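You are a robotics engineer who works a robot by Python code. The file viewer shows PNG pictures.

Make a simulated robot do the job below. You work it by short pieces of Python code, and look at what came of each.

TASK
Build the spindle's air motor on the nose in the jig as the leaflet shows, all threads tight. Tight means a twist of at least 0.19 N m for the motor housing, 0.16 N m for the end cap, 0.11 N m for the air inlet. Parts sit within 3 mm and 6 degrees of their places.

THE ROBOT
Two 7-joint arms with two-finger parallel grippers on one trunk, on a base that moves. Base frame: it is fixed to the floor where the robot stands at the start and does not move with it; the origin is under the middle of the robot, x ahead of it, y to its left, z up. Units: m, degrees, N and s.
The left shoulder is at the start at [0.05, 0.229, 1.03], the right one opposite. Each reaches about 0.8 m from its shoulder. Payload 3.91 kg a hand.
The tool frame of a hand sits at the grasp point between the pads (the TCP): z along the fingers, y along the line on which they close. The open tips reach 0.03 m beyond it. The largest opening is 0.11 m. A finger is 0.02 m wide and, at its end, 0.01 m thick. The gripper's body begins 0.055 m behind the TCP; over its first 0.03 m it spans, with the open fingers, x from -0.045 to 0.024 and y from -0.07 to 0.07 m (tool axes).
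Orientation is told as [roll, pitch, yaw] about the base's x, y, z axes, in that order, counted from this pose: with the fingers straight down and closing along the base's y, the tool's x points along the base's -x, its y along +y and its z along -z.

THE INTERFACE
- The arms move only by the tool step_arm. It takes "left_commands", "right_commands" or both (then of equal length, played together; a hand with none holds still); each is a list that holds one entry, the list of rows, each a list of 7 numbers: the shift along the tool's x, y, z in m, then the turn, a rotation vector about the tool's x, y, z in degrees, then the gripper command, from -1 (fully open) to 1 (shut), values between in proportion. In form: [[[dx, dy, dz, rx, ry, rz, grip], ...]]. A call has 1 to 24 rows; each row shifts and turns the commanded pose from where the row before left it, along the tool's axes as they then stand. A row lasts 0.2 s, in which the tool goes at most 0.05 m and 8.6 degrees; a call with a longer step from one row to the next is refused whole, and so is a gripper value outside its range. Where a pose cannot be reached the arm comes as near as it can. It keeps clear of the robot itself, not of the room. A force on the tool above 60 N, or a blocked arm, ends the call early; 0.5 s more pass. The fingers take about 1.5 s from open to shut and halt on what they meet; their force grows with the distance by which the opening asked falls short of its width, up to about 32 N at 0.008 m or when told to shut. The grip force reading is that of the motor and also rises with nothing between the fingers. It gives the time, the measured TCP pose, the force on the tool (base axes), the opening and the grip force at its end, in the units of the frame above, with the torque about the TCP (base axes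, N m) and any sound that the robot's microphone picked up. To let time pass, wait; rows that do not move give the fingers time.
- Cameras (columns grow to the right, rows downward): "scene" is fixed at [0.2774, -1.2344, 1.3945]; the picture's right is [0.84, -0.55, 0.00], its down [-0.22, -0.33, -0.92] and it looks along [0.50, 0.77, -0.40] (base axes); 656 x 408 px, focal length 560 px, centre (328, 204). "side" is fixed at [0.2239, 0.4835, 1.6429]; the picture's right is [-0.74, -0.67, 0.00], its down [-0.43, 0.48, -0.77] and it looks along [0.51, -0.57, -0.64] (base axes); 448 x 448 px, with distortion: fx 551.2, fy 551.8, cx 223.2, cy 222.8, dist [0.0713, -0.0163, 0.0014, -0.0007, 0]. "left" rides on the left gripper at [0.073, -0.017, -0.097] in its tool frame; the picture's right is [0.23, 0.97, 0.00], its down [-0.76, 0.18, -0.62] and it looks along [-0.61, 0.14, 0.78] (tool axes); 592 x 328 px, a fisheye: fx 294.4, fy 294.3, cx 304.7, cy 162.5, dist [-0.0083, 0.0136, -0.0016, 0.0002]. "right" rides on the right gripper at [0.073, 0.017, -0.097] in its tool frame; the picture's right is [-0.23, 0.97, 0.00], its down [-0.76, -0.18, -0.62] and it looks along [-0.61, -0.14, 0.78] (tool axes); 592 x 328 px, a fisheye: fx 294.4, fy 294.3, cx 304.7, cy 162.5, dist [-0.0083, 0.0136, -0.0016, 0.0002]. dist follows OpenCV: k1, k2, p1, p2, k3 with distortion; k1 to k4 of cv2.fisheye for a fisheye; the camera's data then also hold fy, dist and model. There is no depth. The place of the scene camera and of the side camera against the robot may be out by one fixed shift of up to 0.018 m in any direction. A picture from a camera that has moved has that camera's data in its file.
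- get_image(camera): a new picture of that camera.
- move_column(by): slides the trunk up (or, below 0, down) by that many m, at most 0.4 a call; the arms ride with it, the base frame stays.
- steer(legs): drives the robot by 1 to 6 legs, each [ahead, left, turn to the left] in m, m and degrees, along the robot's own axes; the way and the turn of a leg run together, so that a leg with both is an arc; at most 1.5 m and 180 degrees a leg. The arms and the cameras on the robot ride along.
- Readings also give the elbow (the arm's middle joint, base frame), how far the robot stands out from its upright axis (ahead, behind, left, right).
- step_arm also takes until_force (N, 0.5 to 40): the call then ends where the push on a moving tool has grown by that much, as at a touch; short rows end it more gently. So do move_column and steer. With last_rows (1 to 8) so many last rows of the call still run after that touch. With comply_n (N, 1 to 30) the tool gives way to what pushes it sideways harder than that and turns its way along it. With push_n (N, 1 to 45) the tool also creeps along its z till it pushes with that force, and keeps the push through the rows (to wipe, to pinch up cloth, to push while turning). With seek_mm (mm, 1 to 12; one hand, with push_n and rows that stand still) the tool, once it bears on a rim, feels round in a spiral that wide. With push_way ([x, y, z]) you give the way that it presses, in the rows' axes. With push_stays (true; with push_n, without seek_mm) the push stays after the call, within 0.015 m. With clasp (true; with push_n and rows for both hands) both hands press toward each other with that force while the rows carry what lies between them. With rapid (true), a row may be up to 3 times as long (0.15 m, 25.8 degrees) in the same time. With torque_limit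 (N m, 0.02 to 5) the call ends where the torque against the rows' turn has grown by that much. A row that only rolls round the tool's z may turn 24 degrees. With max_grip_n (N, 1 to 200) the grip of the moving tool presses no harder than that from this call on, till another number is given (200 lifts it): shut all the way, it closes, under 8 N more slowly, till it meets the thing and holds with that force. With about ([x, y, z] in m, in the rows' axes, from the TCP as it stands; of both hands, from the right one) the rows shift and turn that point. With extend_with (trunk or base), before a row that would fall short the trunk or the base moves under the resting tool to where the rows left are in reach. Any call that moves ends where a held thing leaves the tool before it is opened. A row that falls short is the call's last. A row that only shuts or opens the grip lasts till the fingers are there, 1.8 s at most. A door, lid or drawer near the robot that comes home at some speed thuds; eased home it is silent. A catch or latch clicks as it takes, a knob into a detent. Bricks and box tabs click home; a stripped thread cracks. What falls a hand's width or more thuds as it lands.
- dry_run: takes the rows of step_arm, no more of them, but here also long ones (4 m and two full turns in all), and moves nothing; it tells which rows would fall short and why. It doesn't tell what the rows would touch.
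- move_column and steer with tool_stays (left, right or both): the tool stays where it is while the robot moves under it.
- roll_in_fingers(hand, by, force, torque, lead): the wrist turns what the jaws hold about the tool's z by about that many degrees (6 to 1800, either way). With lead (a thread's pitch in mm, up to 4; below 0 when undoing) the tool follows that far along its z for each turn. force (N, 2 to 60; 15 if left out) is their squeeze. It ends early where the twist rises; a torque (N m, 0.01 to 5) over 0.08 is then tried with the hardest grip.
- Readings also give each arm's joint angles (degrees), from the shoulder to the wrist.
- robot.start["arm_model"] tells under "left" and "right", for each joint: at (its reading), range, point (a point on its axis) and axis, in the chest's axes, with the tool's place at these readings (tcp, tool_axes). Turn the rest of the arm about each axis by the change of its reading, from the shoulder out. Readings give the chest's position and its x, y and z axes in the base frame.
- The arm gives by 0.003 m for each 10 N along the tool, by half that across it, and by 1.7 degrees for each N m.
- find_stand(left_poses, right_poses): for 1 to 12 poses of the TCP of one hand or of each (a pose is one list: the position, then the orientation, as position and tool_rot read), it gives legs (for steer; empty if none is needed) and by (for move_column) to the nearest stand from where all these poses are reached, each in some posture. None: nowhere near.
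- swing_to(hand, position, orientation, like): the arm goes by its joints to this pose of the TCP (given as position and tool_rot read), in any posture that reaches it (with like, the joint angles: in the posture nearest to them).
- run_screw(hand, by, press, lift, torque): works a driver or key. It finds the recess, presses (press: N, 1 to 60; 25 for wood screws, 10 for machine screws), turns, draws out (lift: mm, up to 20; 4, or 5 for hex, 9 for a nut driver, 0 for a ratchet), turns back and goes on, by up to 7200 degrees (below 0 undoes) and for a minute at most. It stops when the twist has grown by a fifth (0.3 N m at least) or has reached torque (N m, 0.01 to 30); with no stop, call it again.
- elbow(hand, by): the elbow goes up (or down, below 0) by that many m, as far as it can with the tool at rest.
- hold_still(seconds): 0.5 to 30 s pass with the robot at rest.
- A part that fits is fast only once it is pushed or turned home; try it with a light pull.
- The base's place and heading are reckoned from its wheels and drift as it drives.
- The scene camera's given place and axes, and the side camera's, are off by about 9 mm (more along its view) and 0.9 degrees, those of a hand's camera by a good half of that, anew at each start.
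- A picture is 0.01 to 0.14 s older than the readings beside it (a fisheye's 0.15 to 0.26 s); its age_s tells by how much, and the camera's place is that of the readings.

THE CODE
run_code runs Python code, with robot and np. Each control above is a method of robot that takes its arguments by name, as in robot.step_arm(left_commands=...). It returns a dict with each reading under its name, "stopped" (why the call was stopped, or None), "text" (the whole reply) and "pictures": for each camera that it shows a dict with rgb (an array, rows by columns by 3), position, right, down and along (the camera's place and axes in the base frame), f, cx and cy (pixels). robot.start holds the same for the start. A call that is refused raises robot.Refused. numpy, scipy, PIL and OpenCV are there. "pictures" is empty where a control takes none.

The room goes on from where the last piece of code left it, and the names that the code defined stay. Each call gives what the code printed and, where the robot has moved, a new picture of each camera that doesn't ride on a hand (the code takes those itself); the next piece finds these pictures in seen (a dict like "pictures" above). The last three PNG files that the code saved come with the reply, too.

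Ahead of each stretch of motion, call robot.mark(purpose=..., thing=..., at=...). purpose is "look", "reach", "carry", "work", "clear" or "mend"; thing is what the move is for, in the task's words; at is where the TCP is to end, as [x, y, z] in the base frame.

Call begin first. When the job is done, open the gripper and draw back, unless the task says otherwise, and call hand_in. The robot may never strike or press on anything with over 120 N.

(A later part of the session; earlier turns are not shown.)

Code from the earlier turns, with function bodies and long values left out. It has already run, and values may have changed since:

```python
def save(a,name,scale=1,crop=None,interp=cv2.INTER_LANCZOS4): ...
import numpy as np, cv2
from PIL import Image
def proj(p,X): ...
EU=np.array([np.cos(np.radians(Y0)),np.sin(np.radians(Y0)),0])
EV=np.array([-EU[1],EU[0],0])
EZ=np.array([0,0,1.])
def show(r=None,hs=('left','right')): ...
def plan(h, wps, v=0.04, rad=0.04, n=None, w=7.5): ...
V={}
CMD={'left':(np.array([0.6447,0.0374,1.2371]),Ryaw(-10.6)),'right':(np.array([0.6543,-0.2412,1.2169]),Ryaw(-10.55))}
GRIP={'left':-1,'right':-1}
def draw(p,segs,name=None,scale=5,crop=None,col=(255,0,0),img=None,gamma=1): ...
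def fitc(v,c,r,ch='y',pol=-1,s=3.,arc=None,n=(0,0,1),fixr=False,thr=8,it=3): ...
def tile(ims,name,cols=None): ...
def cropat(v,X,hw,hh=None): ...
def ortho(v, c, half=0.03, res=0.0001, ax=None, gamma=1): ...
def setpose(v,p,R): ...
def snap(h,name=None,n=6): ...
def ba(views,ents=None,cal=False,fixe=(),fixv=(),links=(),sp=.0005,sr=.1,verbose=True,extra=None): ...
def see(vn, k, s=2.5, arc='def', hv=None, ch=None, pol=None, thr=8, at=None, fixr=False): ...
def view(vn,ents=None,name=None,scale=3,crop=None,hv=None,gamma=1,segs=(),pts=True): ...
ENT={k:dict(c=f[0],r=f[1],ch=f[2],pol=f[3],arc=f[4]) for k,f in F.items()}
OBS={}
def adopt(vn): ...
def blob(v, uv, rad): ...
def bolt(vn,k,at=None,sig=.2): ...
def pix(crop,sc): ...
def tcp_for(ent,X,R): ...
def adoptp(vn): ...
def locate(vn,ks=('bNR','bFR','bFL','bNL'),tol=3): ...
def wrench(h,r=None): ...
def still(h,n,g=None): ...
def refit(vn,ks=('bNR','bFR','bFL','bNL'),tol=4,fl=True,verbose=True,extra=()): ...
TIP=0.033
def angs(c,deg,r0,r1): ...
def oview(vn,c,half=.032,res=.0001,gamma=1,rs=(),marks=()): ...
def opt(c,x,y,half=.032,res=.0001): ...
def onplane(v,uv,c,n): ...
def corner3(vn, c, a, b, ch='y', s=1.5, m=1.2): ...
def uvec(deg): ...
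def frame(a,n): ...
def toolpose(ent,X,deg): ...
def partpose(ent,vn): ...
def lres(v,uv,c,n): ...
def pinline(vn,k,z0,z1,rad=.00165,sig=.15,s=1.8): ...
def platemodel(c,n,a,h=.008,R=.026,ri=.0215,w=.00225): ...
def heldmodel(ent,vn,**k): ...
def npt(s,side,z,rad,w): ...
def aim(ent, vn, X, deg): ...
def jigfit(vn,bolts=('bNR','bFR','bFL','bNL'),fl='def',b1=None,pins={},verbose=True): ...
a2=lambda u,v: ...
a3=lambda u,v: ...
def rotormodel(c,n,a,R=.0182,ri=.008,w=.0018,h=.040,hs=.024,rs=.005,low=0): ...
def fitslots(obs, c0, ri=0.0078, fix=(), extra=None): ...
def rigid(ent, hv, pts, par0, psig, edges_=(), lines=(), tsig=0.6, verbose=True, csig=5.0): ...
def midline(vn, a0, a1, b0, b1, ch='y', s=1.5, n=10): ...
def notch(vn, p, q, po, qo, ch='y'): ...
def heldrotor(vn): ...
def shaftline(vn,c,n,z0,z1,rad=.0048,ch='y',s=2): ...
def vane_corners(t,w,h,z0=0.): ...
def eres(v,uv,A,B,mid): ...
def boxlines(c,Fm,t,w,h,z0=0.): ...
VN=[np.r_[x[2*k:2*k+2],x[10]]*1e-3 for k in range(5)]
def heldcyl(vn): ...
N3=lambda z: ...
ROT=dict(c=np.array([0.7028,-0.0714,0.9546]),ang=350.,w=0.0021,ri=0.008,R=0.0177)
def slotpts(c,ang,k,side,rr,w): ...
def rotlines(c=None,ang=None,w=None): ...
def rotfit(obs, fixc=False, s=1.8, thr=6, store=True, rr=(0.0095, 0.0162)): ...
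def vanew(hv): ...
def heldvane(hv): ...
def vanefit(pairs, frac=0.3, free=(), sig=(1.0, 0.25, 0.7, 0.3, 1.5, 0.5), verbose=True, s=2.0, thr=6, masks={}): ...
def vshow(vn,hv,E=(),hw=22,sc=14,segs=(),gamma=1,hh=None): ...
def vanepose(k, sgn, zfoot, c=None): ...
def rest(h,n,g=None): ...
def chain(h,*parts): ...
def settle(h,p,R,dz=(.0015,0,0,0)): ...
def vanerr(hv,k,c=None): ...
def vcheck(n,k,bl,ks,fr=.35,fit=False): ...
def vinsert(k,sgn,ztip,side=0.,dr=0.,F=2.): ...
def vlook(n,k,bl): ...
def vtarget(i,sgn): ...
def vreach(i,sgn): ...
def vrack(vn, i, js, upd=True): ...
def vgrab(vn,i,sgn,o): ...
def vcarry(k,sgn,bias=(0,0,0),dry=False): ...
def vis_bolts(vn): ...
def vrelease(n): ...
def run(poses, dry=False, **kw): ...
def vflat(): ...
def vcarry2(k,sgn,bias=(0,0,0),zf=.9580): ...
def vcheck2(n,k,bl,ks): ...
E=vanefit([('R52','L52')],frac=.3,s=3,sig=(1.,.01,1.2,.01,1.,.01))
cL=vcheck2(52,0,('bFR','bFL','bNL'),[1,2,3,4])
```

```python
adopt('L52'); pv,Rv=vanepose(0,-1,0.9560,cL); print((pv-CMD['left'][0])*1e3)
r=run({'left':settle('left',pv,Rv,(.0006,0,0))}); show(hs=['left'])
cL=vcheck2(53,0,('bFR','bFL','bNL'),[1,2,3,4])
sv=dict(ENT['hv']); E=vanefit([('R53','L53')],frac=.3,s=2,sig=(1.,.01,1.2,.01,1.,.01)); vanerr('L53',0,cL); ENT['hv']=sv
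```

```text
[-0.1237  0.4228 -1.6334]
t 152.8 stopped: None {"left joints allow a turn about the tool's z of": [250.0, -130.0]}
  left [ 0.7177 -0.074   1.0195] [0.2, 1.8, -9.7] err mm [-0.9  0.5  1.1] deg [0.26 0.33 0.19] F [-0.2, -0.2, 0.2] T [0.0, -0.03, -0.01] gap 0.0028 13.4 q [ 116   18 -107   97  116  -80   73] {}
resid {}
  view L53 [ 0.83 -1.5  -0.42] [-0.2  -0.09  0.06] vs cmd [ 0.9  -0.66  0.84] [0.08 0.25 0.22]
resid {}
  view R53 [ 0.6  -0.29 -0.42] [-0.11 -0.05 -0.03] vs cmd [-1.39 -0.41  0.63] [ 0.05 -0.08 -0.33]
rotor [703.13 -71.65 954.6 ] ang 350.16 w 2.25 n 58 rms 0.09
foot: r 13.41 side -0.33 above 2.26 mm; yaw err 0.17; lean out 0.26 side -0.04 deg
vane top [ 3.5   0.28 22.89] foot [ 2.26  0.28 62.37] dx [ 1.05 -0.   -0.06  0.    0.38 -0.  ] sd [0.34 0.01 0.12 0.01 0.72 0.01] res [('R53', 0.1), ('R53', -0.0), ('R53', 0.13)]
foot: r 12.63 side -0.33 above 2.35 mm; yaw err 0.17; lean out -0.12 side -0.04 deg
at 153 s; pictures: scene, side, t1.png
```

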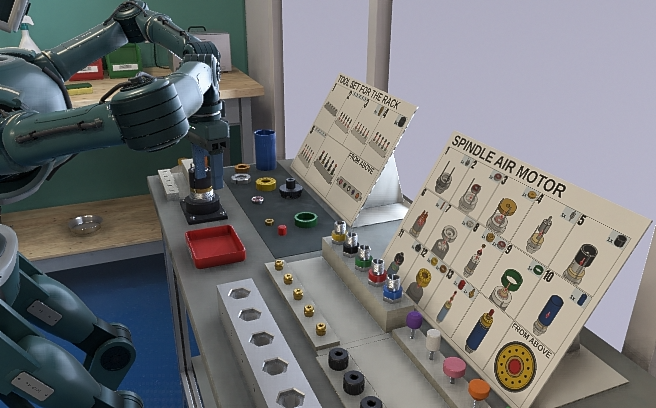

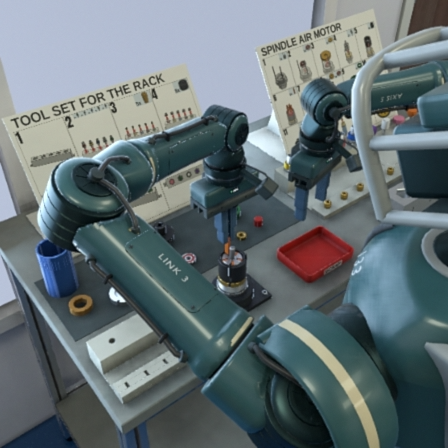

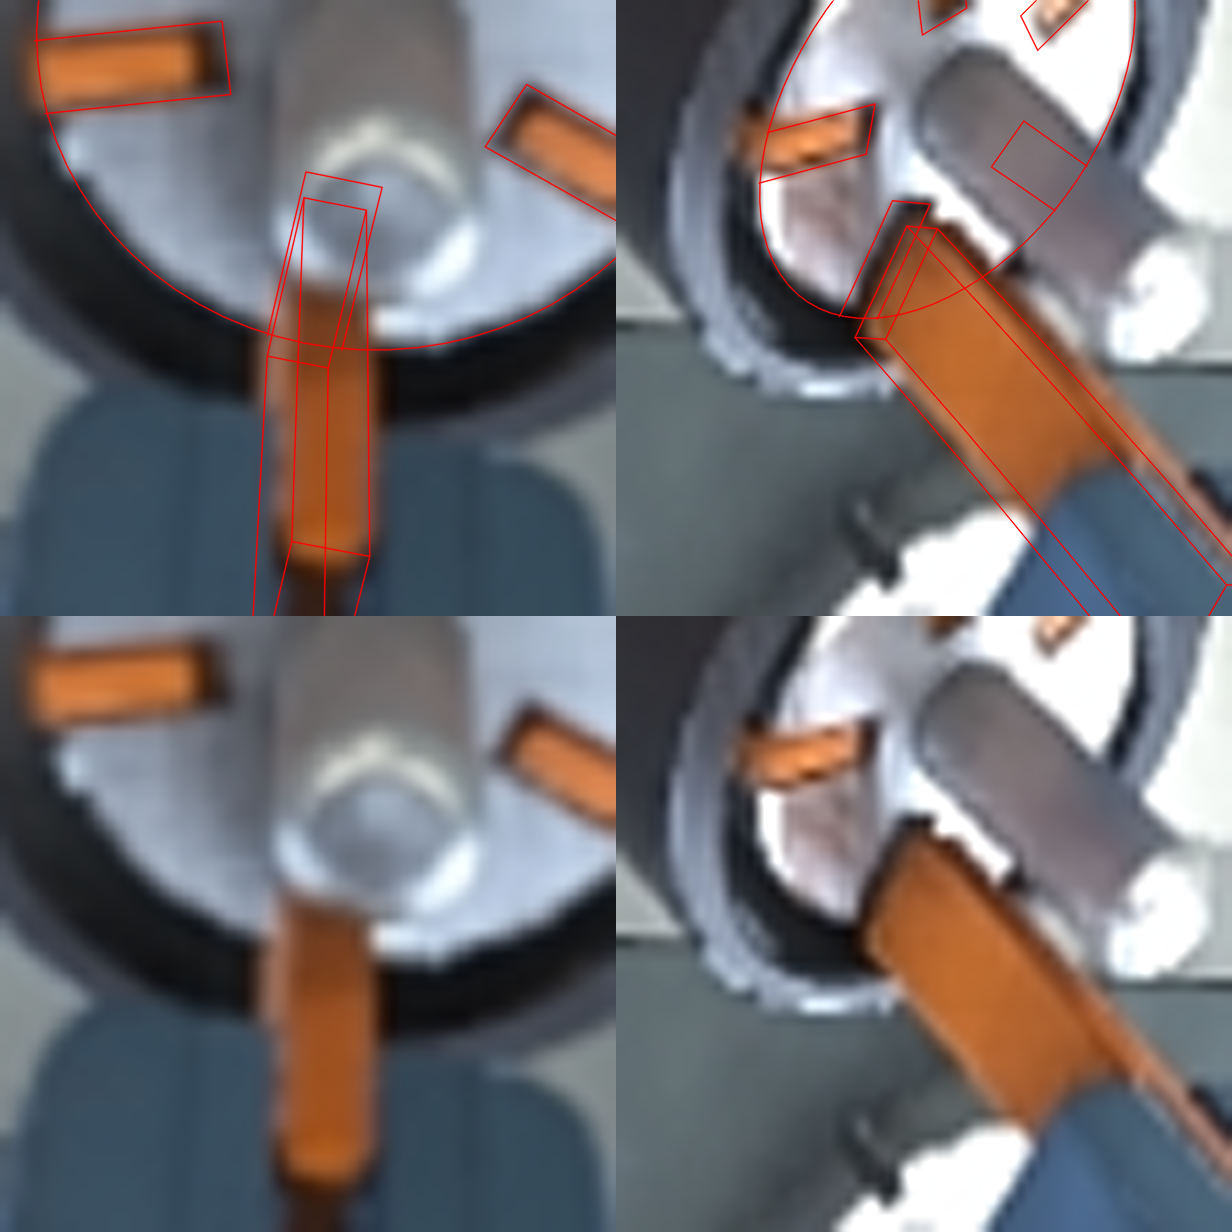

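```python
C0=ROT['c'].copy(); ROT['c']=cL
adopt('L53'); r=vinsert(0,-1,0.9655,dr=.0002); show(hs=['left']); ROT['c']=C0
vlook(54,0,('bFR','bFL','bNL'))
if not r['stopped']:
    save(np.array(Image.open('t1.png')),'t2.png',1)
    if abs(r['left_ft_force'][2])<2: vrelease(55)
```

```text
t 154.6 stopped: None {"left joints allow a turn about the tool's z of": [250.0, -120.0]}
  left [ 0.7185 -0.0746  0.9985] [0.1, 1.4, -9.8] err mm [-1.   0.2  0. ] deg [ 0.09 -0.04  0.04] F [0.0, 0.1, 0.4] T [0.01, -0.01, 0.03] gap 0.0028 13.5 q [ 114   18 -109   98  113  -77   74] {}
resid {}
  view L54 [0.22 0.26 0.9 ] [ 0.04 -0.04  0.  ] vs cmd [-0.79  0.92  0.18] [ 0.08 -0.14  0.1 ]
resid {}
  view R54 [ 0.53 -0.33 -0.35] [-0.11 -0.06 -0.05] vs cmd [-1.31 -0.44  0.7 ] [ 0.06 -0.08 -0.34]
foot: r 13.37 side 0.73 above -18.32 mm; yaw err 0.10; lean out -0.12 side -0.11 deg
t 155.4 stopped: None {"left joints allow a turn about the tool's z of": [250.0, -120.0]}
  left [ 0.7184 -0.0746  0.9985] [0.1, 1.4, -9.8] err mm [-1.1  0.2  0. ] deg [ 0.09 -0.04  0.04] F [-0.2, -0.2, -0.7] T [-0.04, 0.0, 0.03] gap 0.0153 0.0 q [ 114   18 -109   98  113  -77   74] {'left_mean force': [0.05, 0.12, 0.1]}
at 155 s; pictures: scene, side, t2.png, t1.png
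```

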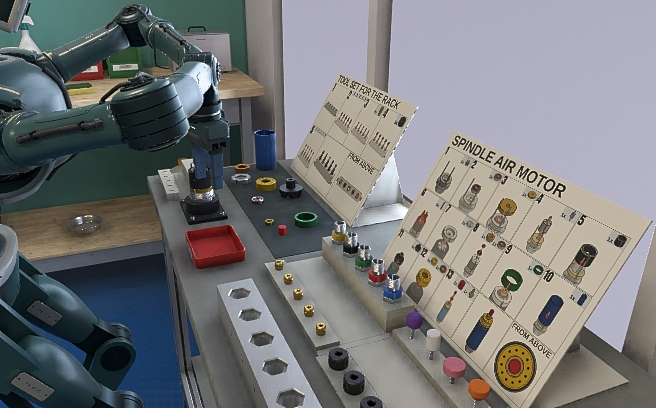

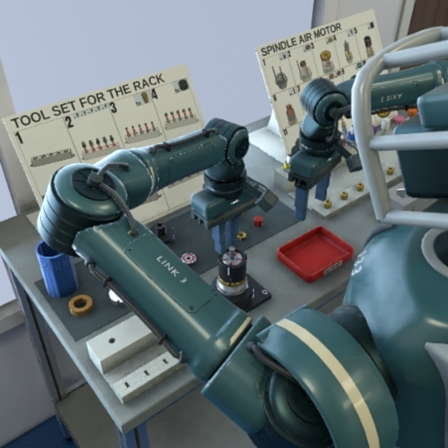

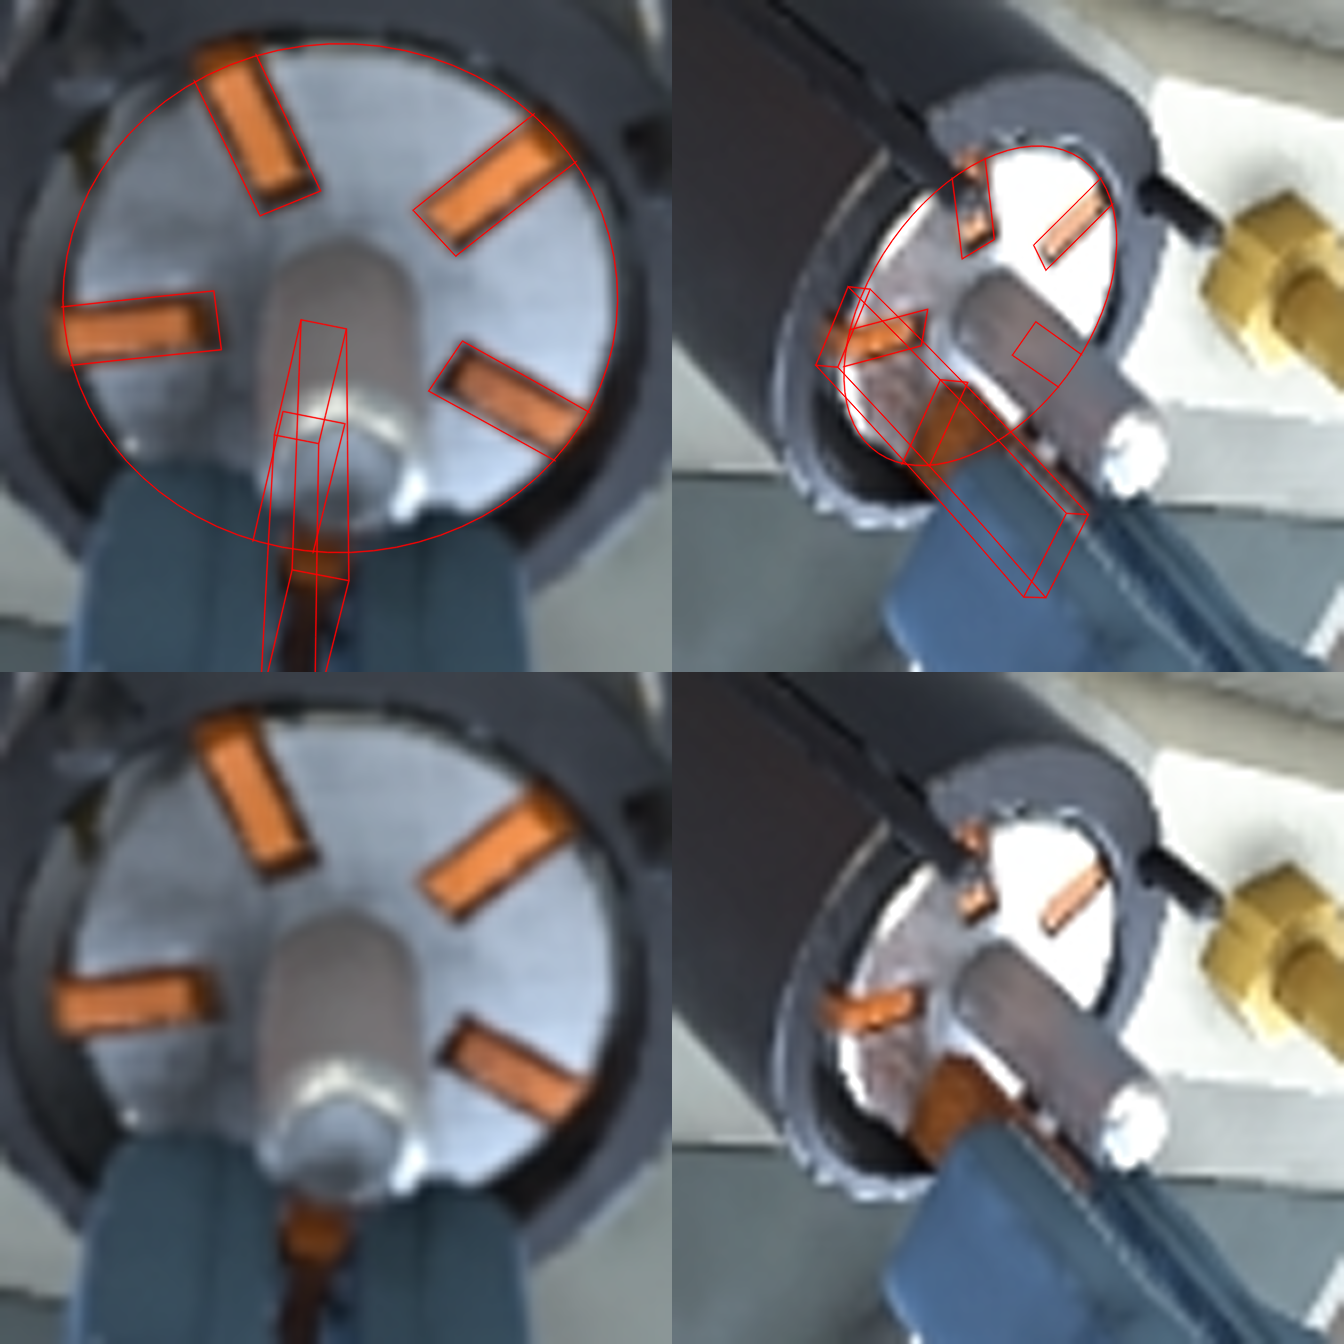

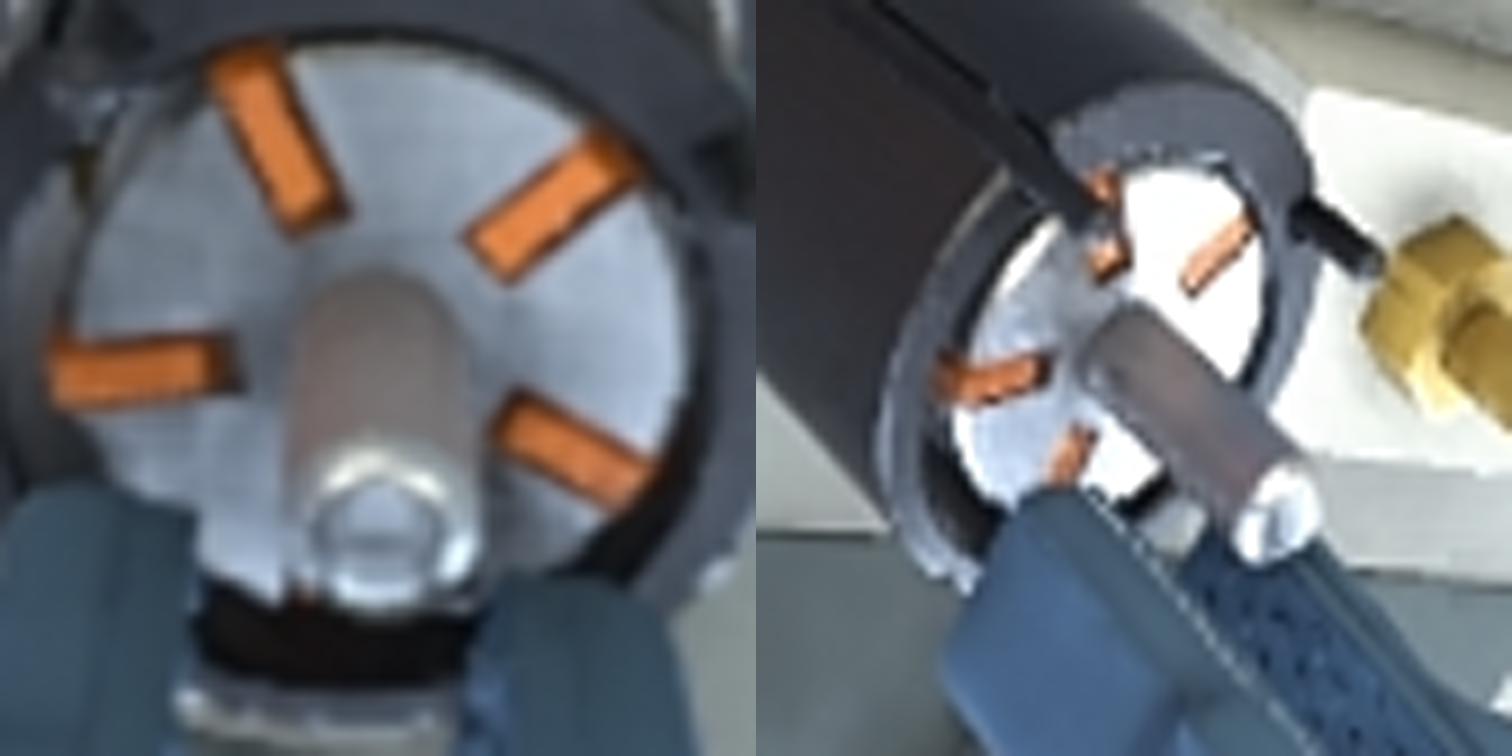

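```python
cp=ENT['rplate']['c']
vs=[n for n in ['L2','L3','L4','L37','L52','L54','R29','R30','L46'] if 0<proj(V[n],cp)[0]<592 and 0<proj(V[n],cp)[1]<230]
print([(n,round(np.linalg.norm(V[n]['position']-cp),3)) for n in vs])
ims=[]
for n in vs[:8]:
    a=np.ascontiguousarray(ortho(V[n],cp,half=.04,res=.0002,gamma=1.5)); cv2.putText(a,n,(5,20),0,.7,(255,0,0),2); ims.append(a)
tile(ims,'t1.png',4); save(np.array(Image.open('t1.png')),'t1.png',1)
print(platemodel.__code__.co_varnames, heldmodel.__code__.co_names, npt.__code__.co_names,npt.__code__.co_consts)
```

```text
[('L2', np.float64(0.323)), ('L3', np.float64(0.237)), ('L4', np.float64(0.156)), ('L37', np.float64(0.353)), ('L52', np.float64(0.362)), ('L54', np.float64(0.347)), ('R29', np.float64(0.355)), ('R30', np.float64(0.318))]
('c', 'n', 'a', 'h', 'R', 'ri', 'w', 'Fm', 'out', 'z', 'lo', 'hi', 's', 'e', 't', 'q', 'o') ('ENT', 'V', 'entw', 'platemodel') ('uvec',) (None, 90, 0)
at 155 s; pictures: t1.png
```

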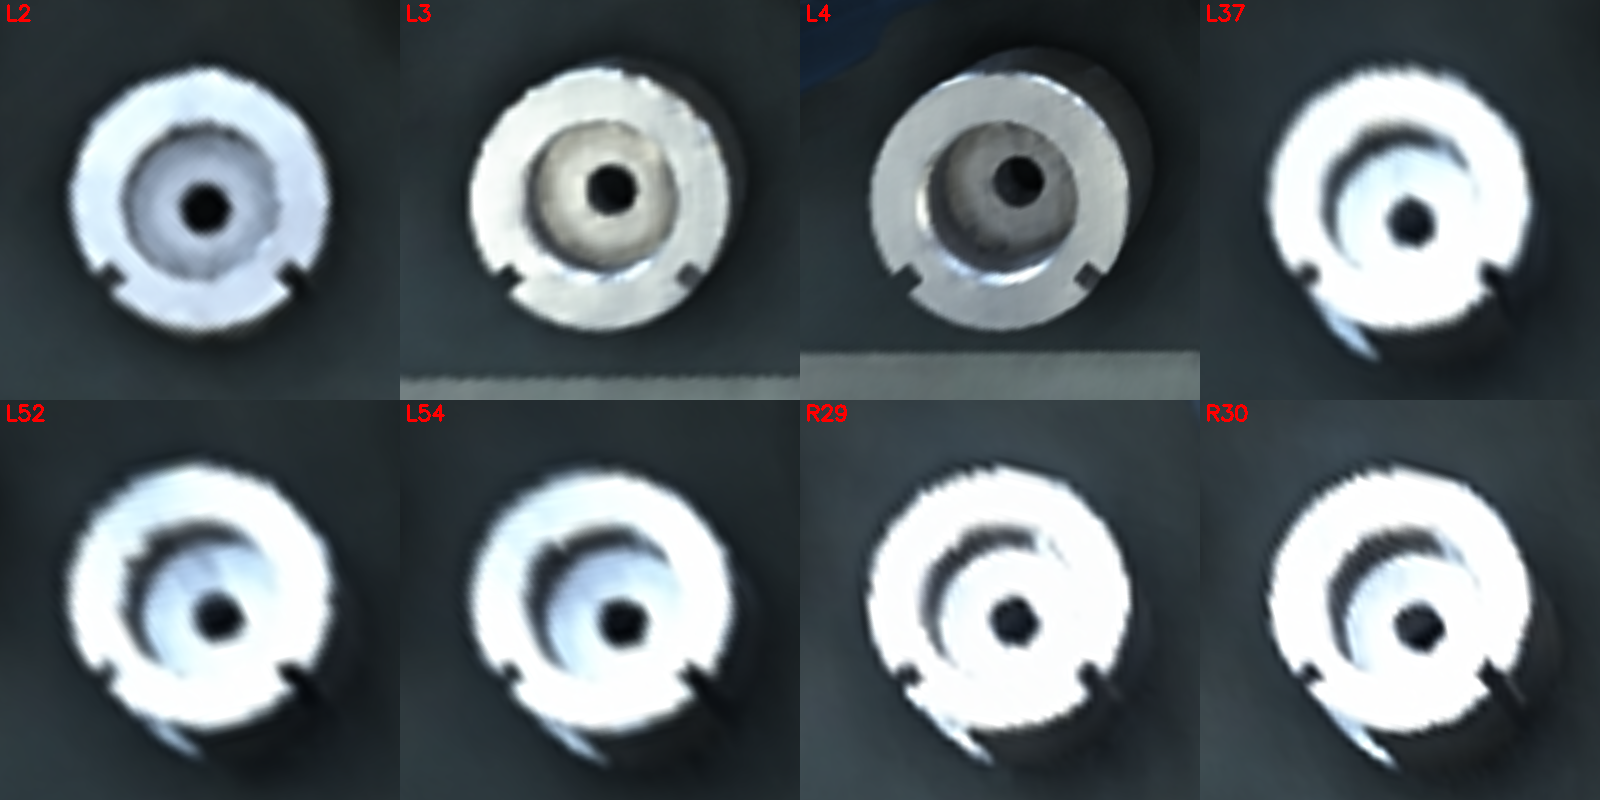

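```python
for vn in('L52','L46','L41','L37'):
    for k in('rplate','brg1'):
        uv=proj(V[vn],ENT[k]['c'])
        if 10<uv[0]<580 and 10<uv[1]<215 and not(250<uv[0]<350 and uv[1]>95): print(vn,k,see(vn,k,s=3))
adopt('L54'); adopt('R54')
cp=ENT['rplate']['c'].copy(); cb=ENT['brg1']['c'].copy()
p=CMD['left'][0].copy(); R_=CMD['left'][1]; hl=cp+[0,0,TIP+.012]; hr=cb+[0,0,TIP+.012]
L=chain('left',lambda:[(p+[0,0,z],R_,GRIP['left']) for z in(.008,.022)],
  lambda:plan('left',[(np.r_[(p+.002*EU)[:2],1.03],None,None),(np.r_[(hl*.5+p*.5)[:2],1.02],-11,.068),(hl+[0,0,.035],None,None),(hl,None,None)],v=.034,rad=[.006,.05,.025]))
q=CMD['right'][0].copy()
Rg=chain('right',lambda:rest('right',2),lambda:plan('right',[(np.r_[(hr*.55+q*.45-.015*EV)[:2],1.0],-4,.046),(hr+[0,0,.035],-10.6,None),(hr,None,None)],v=.034,rad=[.06,.025],n=len(L)-2))
L+=[L[-1]]*2; Rg+=[Rg[-1]]*2
for a,b in zip(L,Rg): print(round(np.linalg.norm((a[0]-b[0])[:2]),3),np.round(a[0],3),np.round(b[0],3))
run({'left':list(L),'right':list(Rg)},dry=True)
```

```text
L52 rplate (array([0.87, 0.11, 0.  ]), np.float64(25.95), 57, np.float64(0.15))
L46 brg1 (array([ 0.77, -0.36,  0.  ]), np.float64(12.02), 55, np.float64(0.1))
L41 brg1 (array([ 0.48, -0.42,  0.  ]), np.float64(11.97), 58, np.float64(0.1))
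L37 rplate (array([0.07, 0.09, 0.  ]), np.float64(26.11), 59, np.float64(0.14))
0.182 [ 0.719 -0.074  1.007] [ 0.659 -0.245  1.021]
0.182 [ 0.719 -0.074  1.021] [ 0.659 -0.245  1.021]
0.175 [ 0.727 -0.068  1.029] [ 0.673 -0.234  1.018]
0.176 [ 0.748 -0.047  1.026] [ 0.698 -0.215  1.012]
0.176 [ 0.769 -0.026  1.022] [ 0.724 -0.196  1.006]
0.175 [ 0.789 -0.006  1.013] [ 0.748 -0.176  0.997]
0.172 [0.808 0.012 0.998] [ 0.771 -0.155  0.985]
0.167 [0.825 0.029 0.981] [ 0.792 -0.135  0.971]
0.162 [0.842 0.045 0.962] [ 0.812 -0.114  0.956]
0.156 [0.856 0.059 0.94 ] [ 0.83  -0.095  0.938]
0.153 [0.86  0.062 0.918] [ 0.836 -0.089  0.915]
0.153 [0.86  0.062 0.907] [ 0.836 -0.089  0.903]
0.153 [0.86  0.062 0.907] [ 0.836 -0.089  0.903]
0.153 [0.86  0.062 0.907] [ 0.836 -0.089  0.903]
every row is in reach
at 155 s; pictures: scene, side
```

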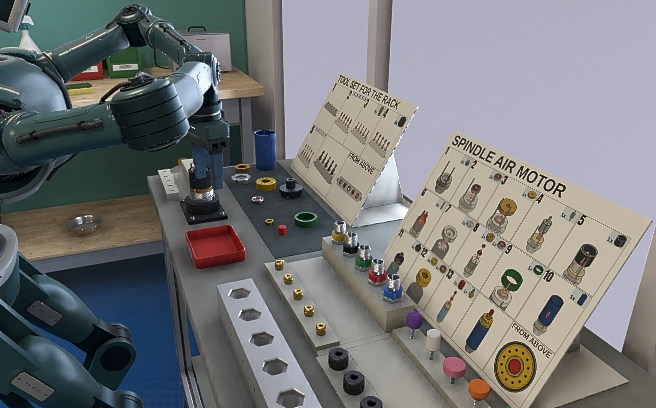

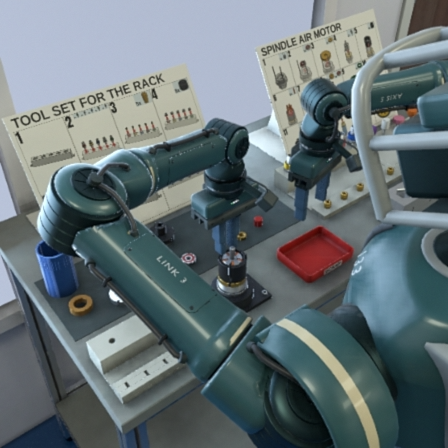

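```python
robot.mark(purpose='reach',thing='rear plate',at=[float(x) for x in hl])
r=run({'left':list(L),'right':list(Rg)}); show()
snap('left','L56'); snap('right','R56')
print(see('L56','rplate',s=4,arc=[(0,360)]),see('R56','brg1',s=4))
save(view('L56',['rplate'],None,2.5),'t1.png',1); save(view('R56',['brg1'],None,2.5),'t2.png',1)
```

```text
t 158.5 stopped: None {"left joints allow a turn about the tool's z of": [210.0, -130.0], "right joints allow a turn about the tool's z of": [300.0, -40.0]}
  left [0.8603 0.0617 0.9057] [-0.2, 0.1, -11.3] err mm [ 0.3 -0.6 -1. ] deg [-0.18  0.14 -0.3 ] F [0.2, 0.1, 0.4] T [-0.03, 0.0, 0.02] gap 0.0678 0.1 q [ 102   32 -116   81  104  -73   44] {'left_mean force': [0.51, -0.06, -0.36]}
  right [ 0.8344 -0.0883  0.902 ] [-0.1, 0.1, -10.4] err mm [-1.8  0.5 -0.6] deg [-0.08  0.12  0.2 ] F [0.4, 0.1, 0.1] T [-0.01, 0.05, -0.01] gap 0.0464 0.0 q [  93   -2 -104   55  -80   81 -124] {'right_mean force': [-0.24, -0.27, -0.12]}
(array([ 0.37, -0.7 ,  0.  ]), np.float64(25.9), 106, np.float64(0.28)) (array([ 0.53, -1.66,  0.  ]), np.float64(12.2), 117, np.float64(0.13))
at 158 s; pictures: scene, side, t1.png, t2.png
```

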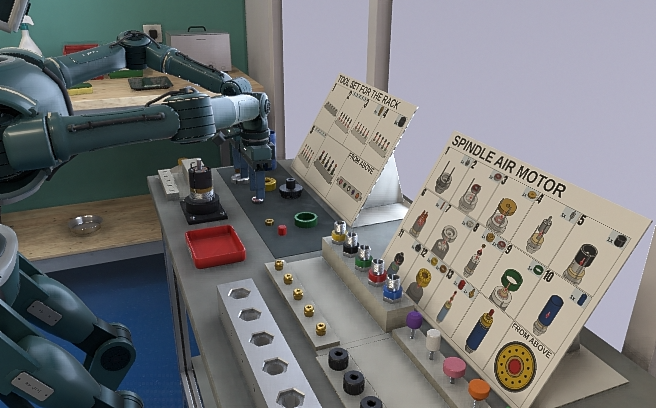

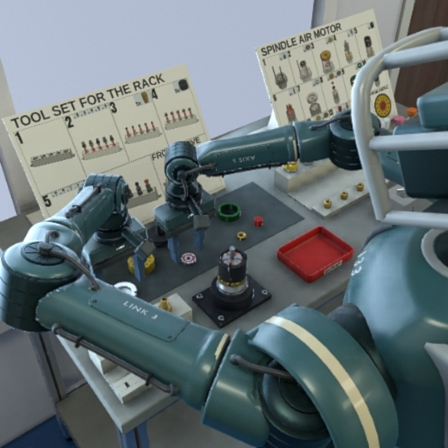

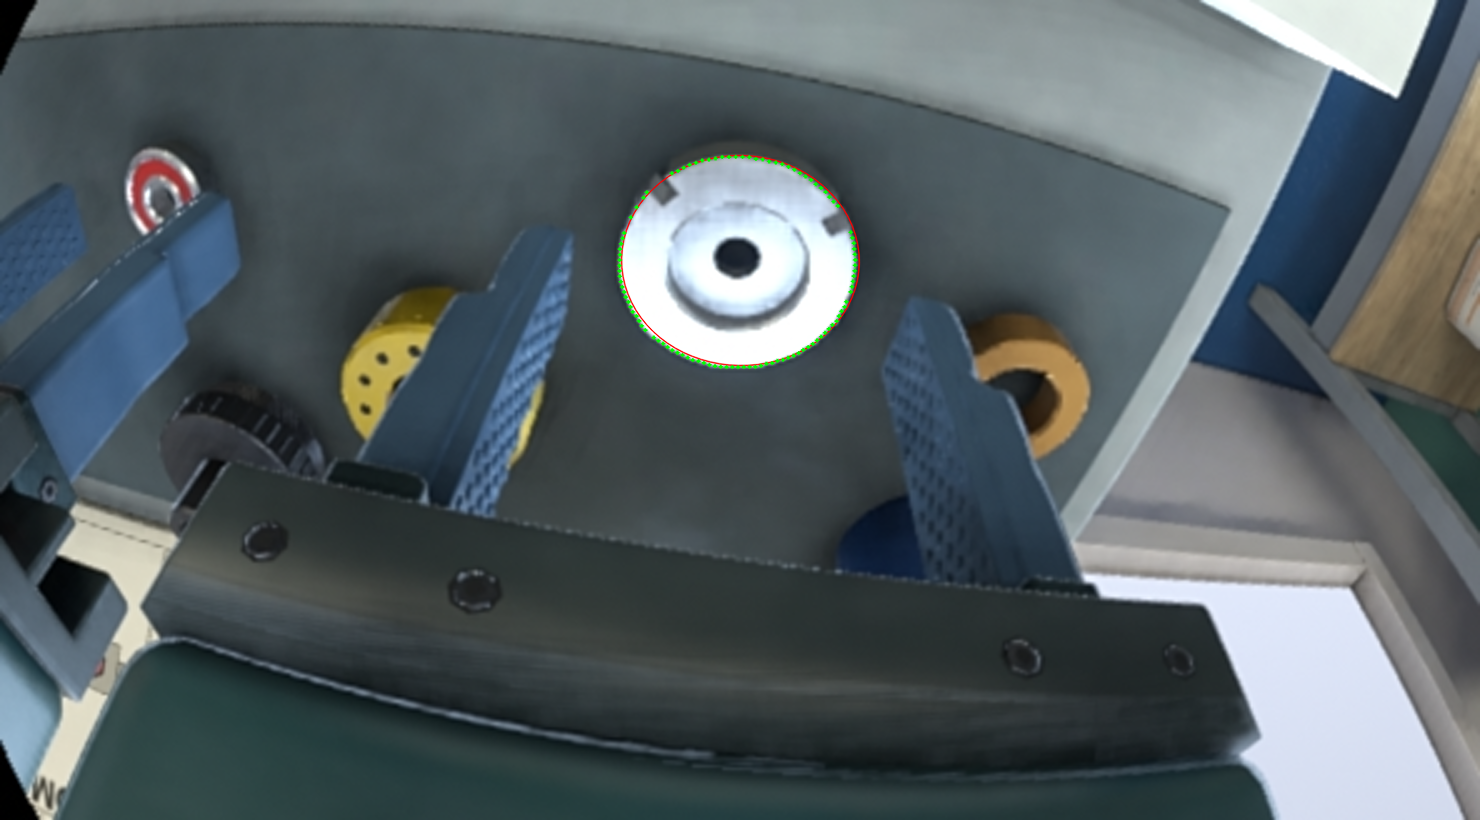

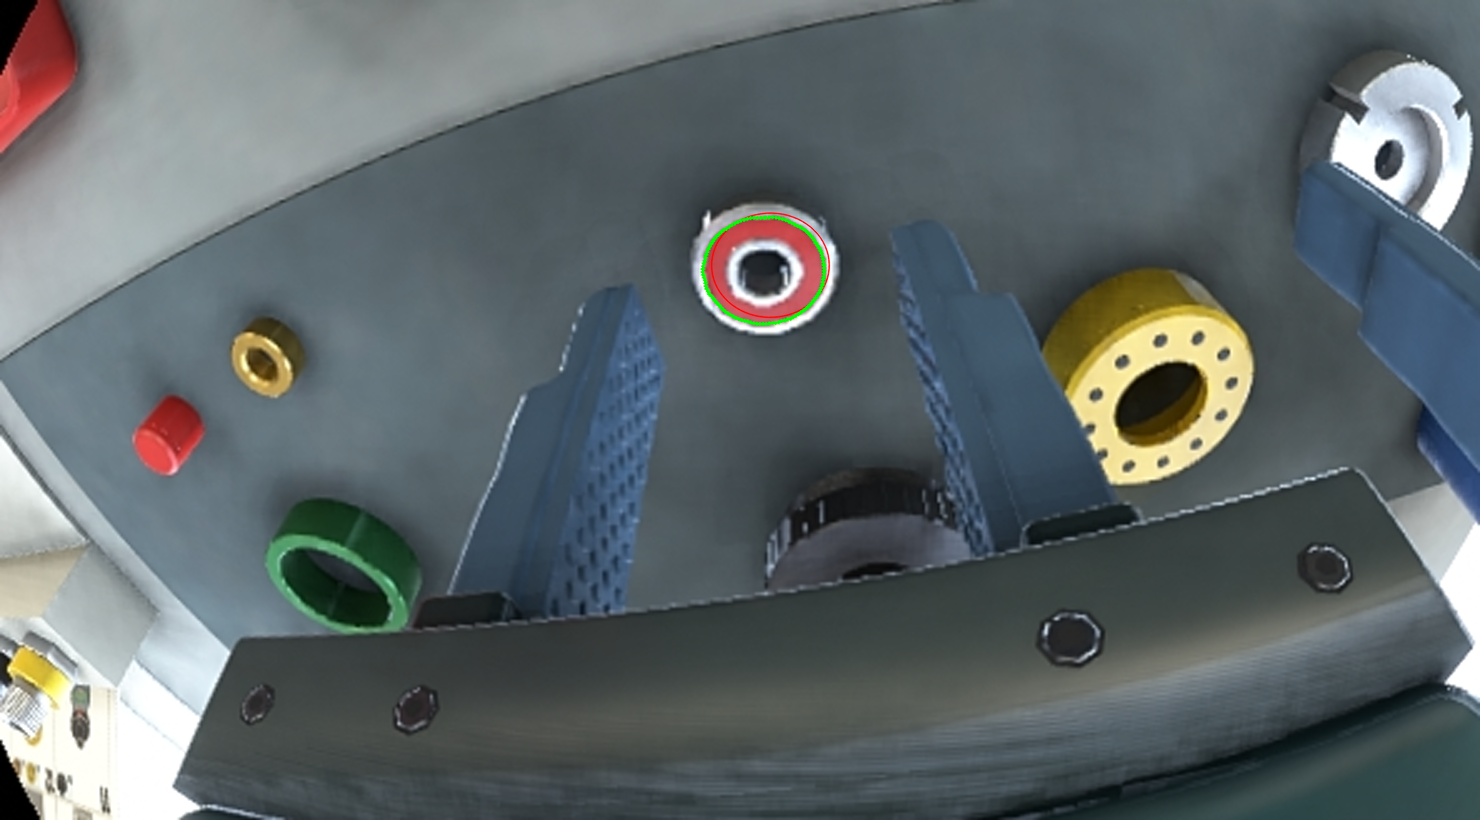

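```python
for k,kw in(('collar',{}),('collarh',{}),('redcap',{'arc':[(90,270)]}),('greenh',{}),('muffh',{}),('muff',{'arc':[(100,230)]})): print(k,see('R56',k,s=4,**kw))
ENT['brg1']['r']=.01212
ba(['R56'],ents=[],fixe=['brg1','collar','collarh','redcap','greenh','muffh','muff'])
print(see('L56','brg1',s=3,arc=[(-120,10)],fixr=True), see('L56','felth',s=3,arc=[(-60,60)],fixr=True))
ba(['L56'],ents=[],fixe=['rplate','brg1'])
for vn,k in(('L56','rplate'),('R56','brg1')):
    v=V[vn]; e=ENT[k]; c,r_,uv,rms=fitc(v,e['c'],e['r'],e['ch'],e['pol'],2.); print(k,np.round(c*1e3,2),round(r_*1e3,2),'in tool',np.round(v['tR'].T@(c-v['tp'])*1e3,2))
    if k=='rplate': cP=c
    else: cB=c
cr=(240,55,350,155); save(view('L56',['rplate'],None,10,cr,segs=platemodel(cP,EZ,uvec(169.),h=.0125),pts=False),'t1.png',1)
save(view('R56',None,None,2.5),'t2.png',1)
```

```text
collar (array([0.91, 0.02, 0.  ]), np.float64(9.45), 37, np.float64(0.19))
collarh (array([0.76, 1.19, 0.  ]), np.float64(5.1), 35, np.float64(0.17))
redcap (array([0.65, 3.46, 0.  ]), np.float64(8.64), 26, np.float64(0.12))
greenh (array([ 0.54, -3.03,  0.  ]), np.float64(20.32), 110, np.float64(0.17))
muffh (array([ 1.72, -1.17,  0.  ]), np.float64(12.26), 47, np.float64(0.17))
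muff (array([ 1.41, -1.36,  0.  ]), np.float64(25.51), 37, np.float64(0.14))
resid {'R56:collar': 0.3, 'R56:collarh': 0.43, 'R56:redcap': 0.43, 'R56:greenh': 0.99, 'R56:muffh': 0.33}
  view R56 [0.33 1.92 0.86] [-0.15  1.61 -0.09] vs cmd [-0.03  2.25  0.74] [-0.24  1.73  0.11]
no L56 brg1
None (array([ 0.21, -0.87,  0.  ]), np.float64(11.88), 21, np.float64(0.2))
resid {}
  view L56 [-0.3   0.66 -0.09] [ 0.03  0.04 -0.  ] vs cmd [ 0.32  0.27 -0.92] [-0.07  0.18 -0.22]
rplate [860.01  62.33 861.69] 25.87 in tool [ 0.14 -0.26 44.08]
brg1 [836.12 -88.83 857.58] 12.2 in tool [-1.7  -1.81 45.73]
at 158 s; pictures: t1.png, t2.png
```

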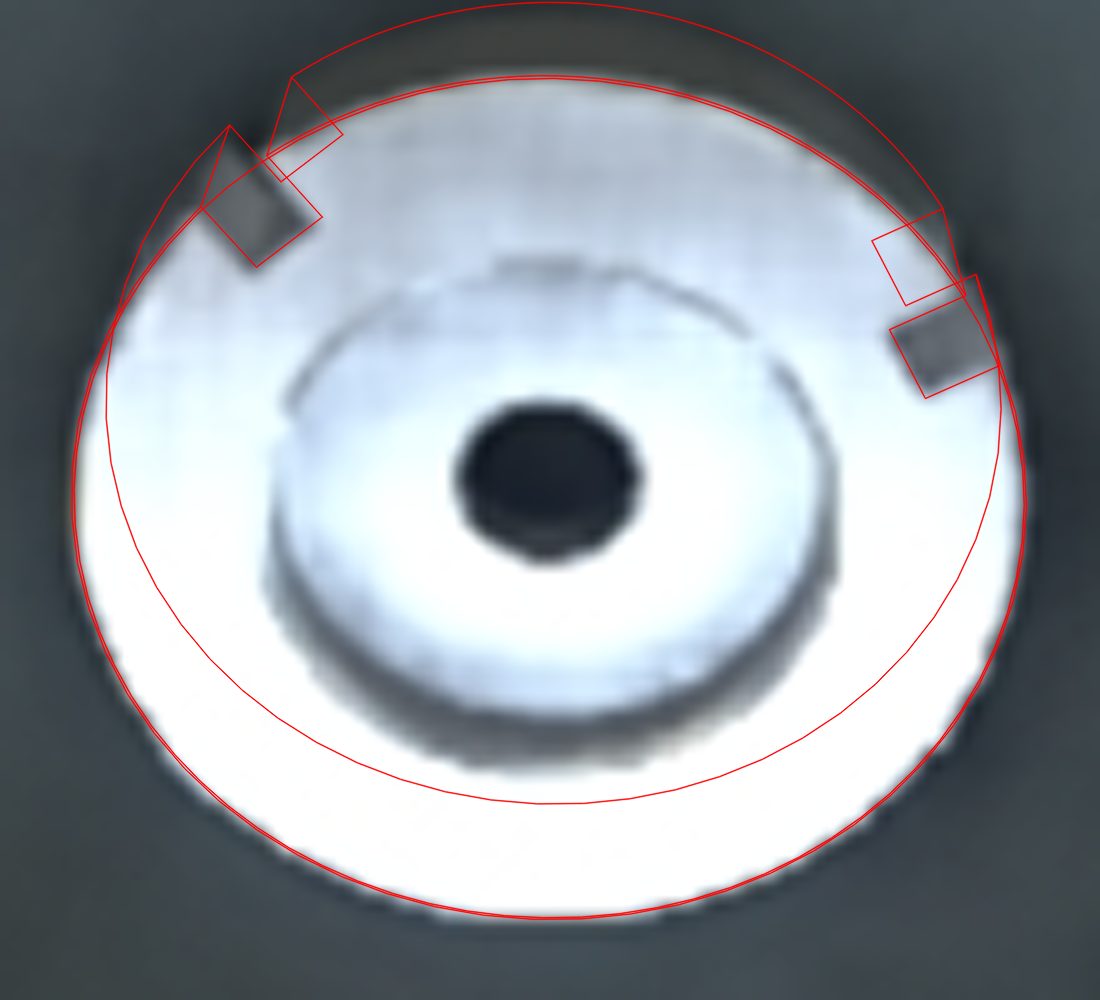

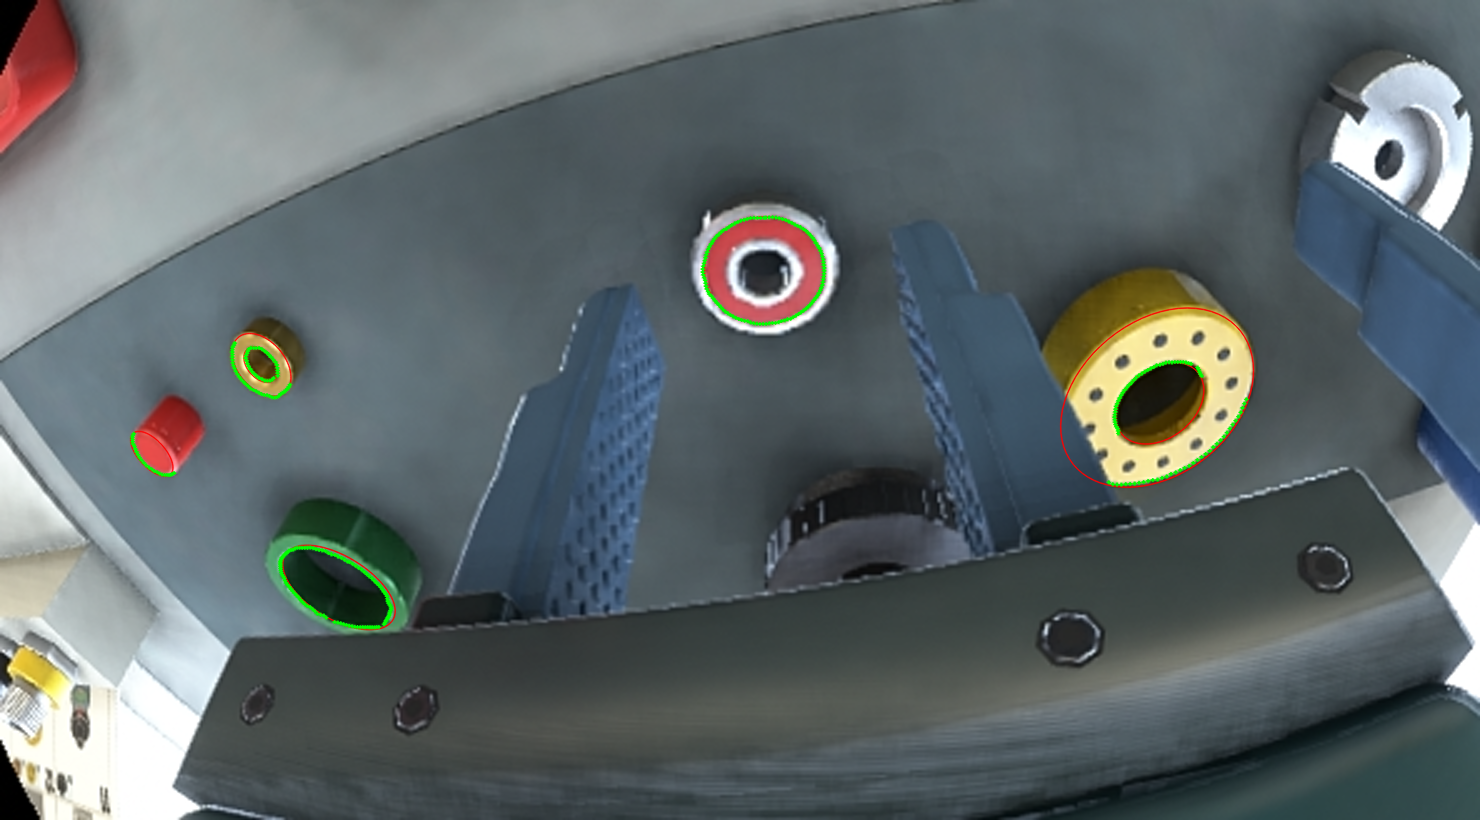

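```python
setpose(V['R56'],*V['R56']['prior'])
for vn in('L31','L41','L52','L54','R27b','R56'):
    out=[]
    for k,kw in(('brg1',{}),('collar',{}),('collarh',{}),('redcap',{'arc':[(90,270)]}),('greenh',{}),('green',{'arc':[(90,270)]})):
        uv=proj(V[vn],ENT[k]['c'])
        if 10<uv[0]<580 and 10<uv[1]<235 and not(vn[0]=='L' and 240<uv[0]<350 and uv[1]>95):
            s_=see(vn,k,s=3.5,**kw)
            if s_: out.append((k,s_[0][:2].tolist(),float(s_[1])))
    print(vn,out)
v=V['R56']; c,r_,uv,rms=fitc(v,ENT['brg1']['c'],.01212,'r',-1,4.); print(np.round(v['tR'].T@(c-v['tp'])*1e3,2),r_); cB=c
ims=[]
for vn in('L31','L41','L52','R56'):
    a=np.ascontiguousarray(ortho(V[vn],[.835,-.25,.8645],half=.075,res=.0003)); cv2.putText(a,vn,(5,20),0,.7,(255,0,0),2); ims.append(a)
tile(ims,'t1.png',2); save(np.array(Image.open('t1.png')),'t1.png',1)
```

```text
L31 [('brg1', [0.0, -0.47], 12.06), ('collar', [0.02, 0.61], 9.63), ('collarh', [-0.4, 0.52], 4.97), ('redcap', [-0.45, 1.84], 8.32), ('greenh', [0.39, 0.24], 20.27), ('green', [0.45, 0.33], 25.97)]
L41 [('brg1', [0.49, -0.42], 11.98), ('collar', [0.83, 1.72], 9.98), ('collarh', [0.73, 2.06], 4.88), ('redcap', [0.58, 3.57], 9.04), ('greenh', [0.68, -1.57], 20.32), ('green', [1.08, -2.08], 25.52)]
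L52 [('collar', [0.1, 0.5], 9.84), ('collarh', [-0.38, 0.71], 4.75), ('redcap', [-0.08, 1.83], 8.11), ('greenh', [0.65, -0.96], 20.07), ('green', [1.25, -1.41], 25.68)]
L54 [('collar', [-0.46, 1.78], 9.96), ('collarh', [-0.68, 1.75], 4.88), ('redcap', [-1.54, 4.38], 9.23), ('greenh', [-0.76, 0.2], 19.8), ('green', [4.42, 12.41], 38.23)]
R27b [('brg1', [-0.94, -0.4], 11.83), ('collar', [-1.43, 0.31], 9.71), ('collarh', [-1.54, 0.39], 5.18), ('redcap', [-3.08, 1.27], 8.89)]
R56 [('brg1', [0.53, -1.66], 12.2), ('collar', [0.91, 0.01], 9.44), ('collarh', [0.77, 1.2], 5.1), ('redcap', [0.67, 3.46], 8.64), ('greenh', [0.54, -3.02], 20.33), ('green', [0.78, -3.69], 25.61)]
[-1.32 -1.71 44.88] 0.012198636561040914
at 158 s; pictures: t1.png
```

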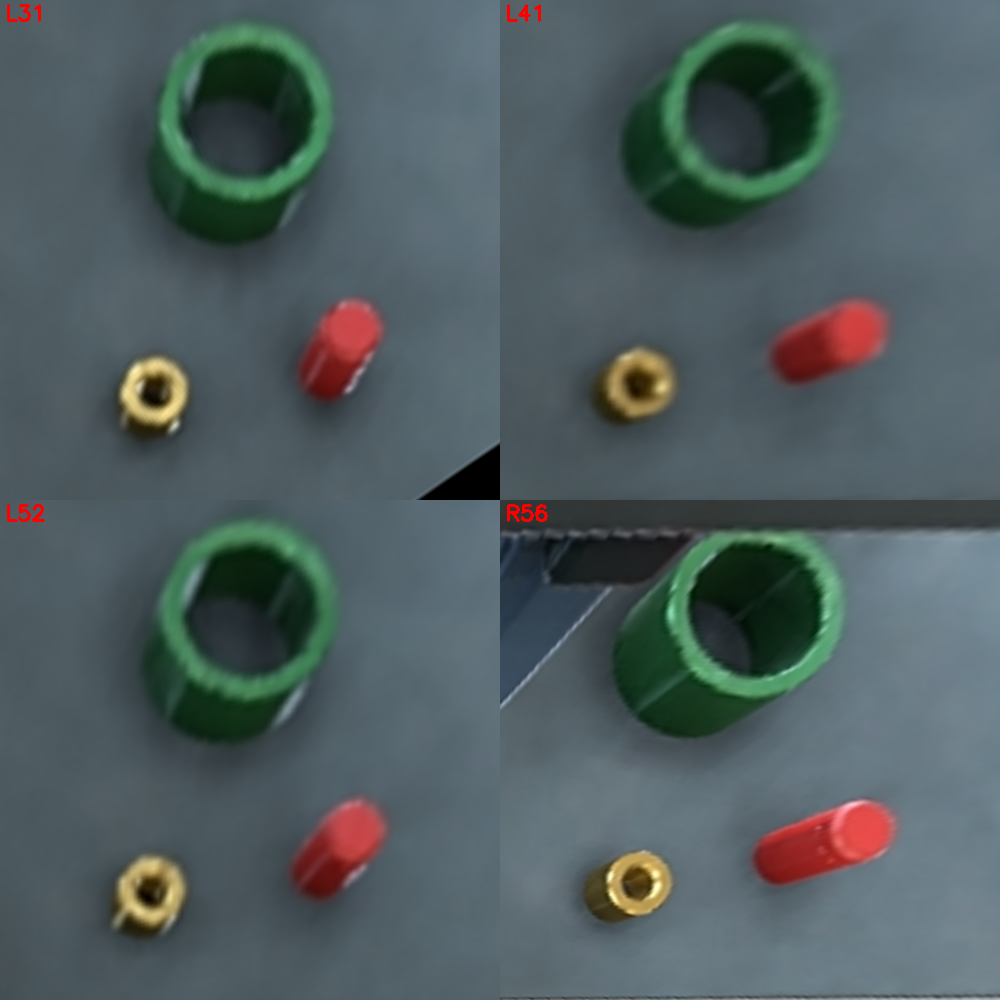

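```python
OBS.pop(('L54','green'),None)
for k in('greenh','collarh','collar','redcap'): OBS.pop(('L54',k),None)
vs=['L31','L41','L52','R56']+[n for n in('R2','R3','R4','R5','R6','R9') if any((n,k) in OBS for k in('collar','redcap','green'))]; print(vs)
ba(vs,ents=['collar','collarh','redcap','green','greenh'],fixe=['brg1','muffh','muff'],fixv=[n for n in vs if n!='R56'],links=[('collar','collarh',np.zeros(3),.0002),('green','greenh',np.zeros(3),.0002)])
v=V['R56']; cB,r_,uv,rms=fitc(v,ENT['brg1']['c'],.01212,'r',-1,4.); print(np.round(v['tR'].T@(cB-v['tp'])*1e3,2),r_)
```

```text
['L31', 'L41', 'L52', 'R56', 'R2', 'R3']
resid {'R2:collarh': 0.38, 'R2:redcap': 0.41, 'R3:green': 0.33, 'R3:greenh': 0.54, 'L41:brg1': 0.42, 'R56:muffh': 0.3, 'L31:collarh': 0.37, 'L31:greenh': 0.42, 'L31:green': 0.4, 'L41:greenh': 0.35, 'L52:collarh': 0.4}
   collar [ 803.33 -216.73  857.64] r 9.56 sd [0.05 0.05 0.11 0.15] 
   collarh [ 803.07 -216.74  857.15] r 5.26 sd [0.06 0.07 0.1  0.15] 
   green [ 875.55 -256.76  865.19] r 25.48 sd [0.06 0.06 0.11 0.14] 
   greenh [ 875.44 -256.93  865.09] r 20.45 sd [0.08 0.07 0.09 0.15] 
   redcap [ 804.61 -275.26  866.03] r 8.61 sd [0.07 0.11 0.17 0.15] 
  view R56 [-0.23  1.69 -0.41] [-0.17  0.22  0.09] vs cmd [-0.6   2.02 -0.53] [-0.26  0.33  0.29]
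[-1.11 -1.67 44.47] 0.012156913712066267
at 158 s; pictures: none, as the robot has not moved
```

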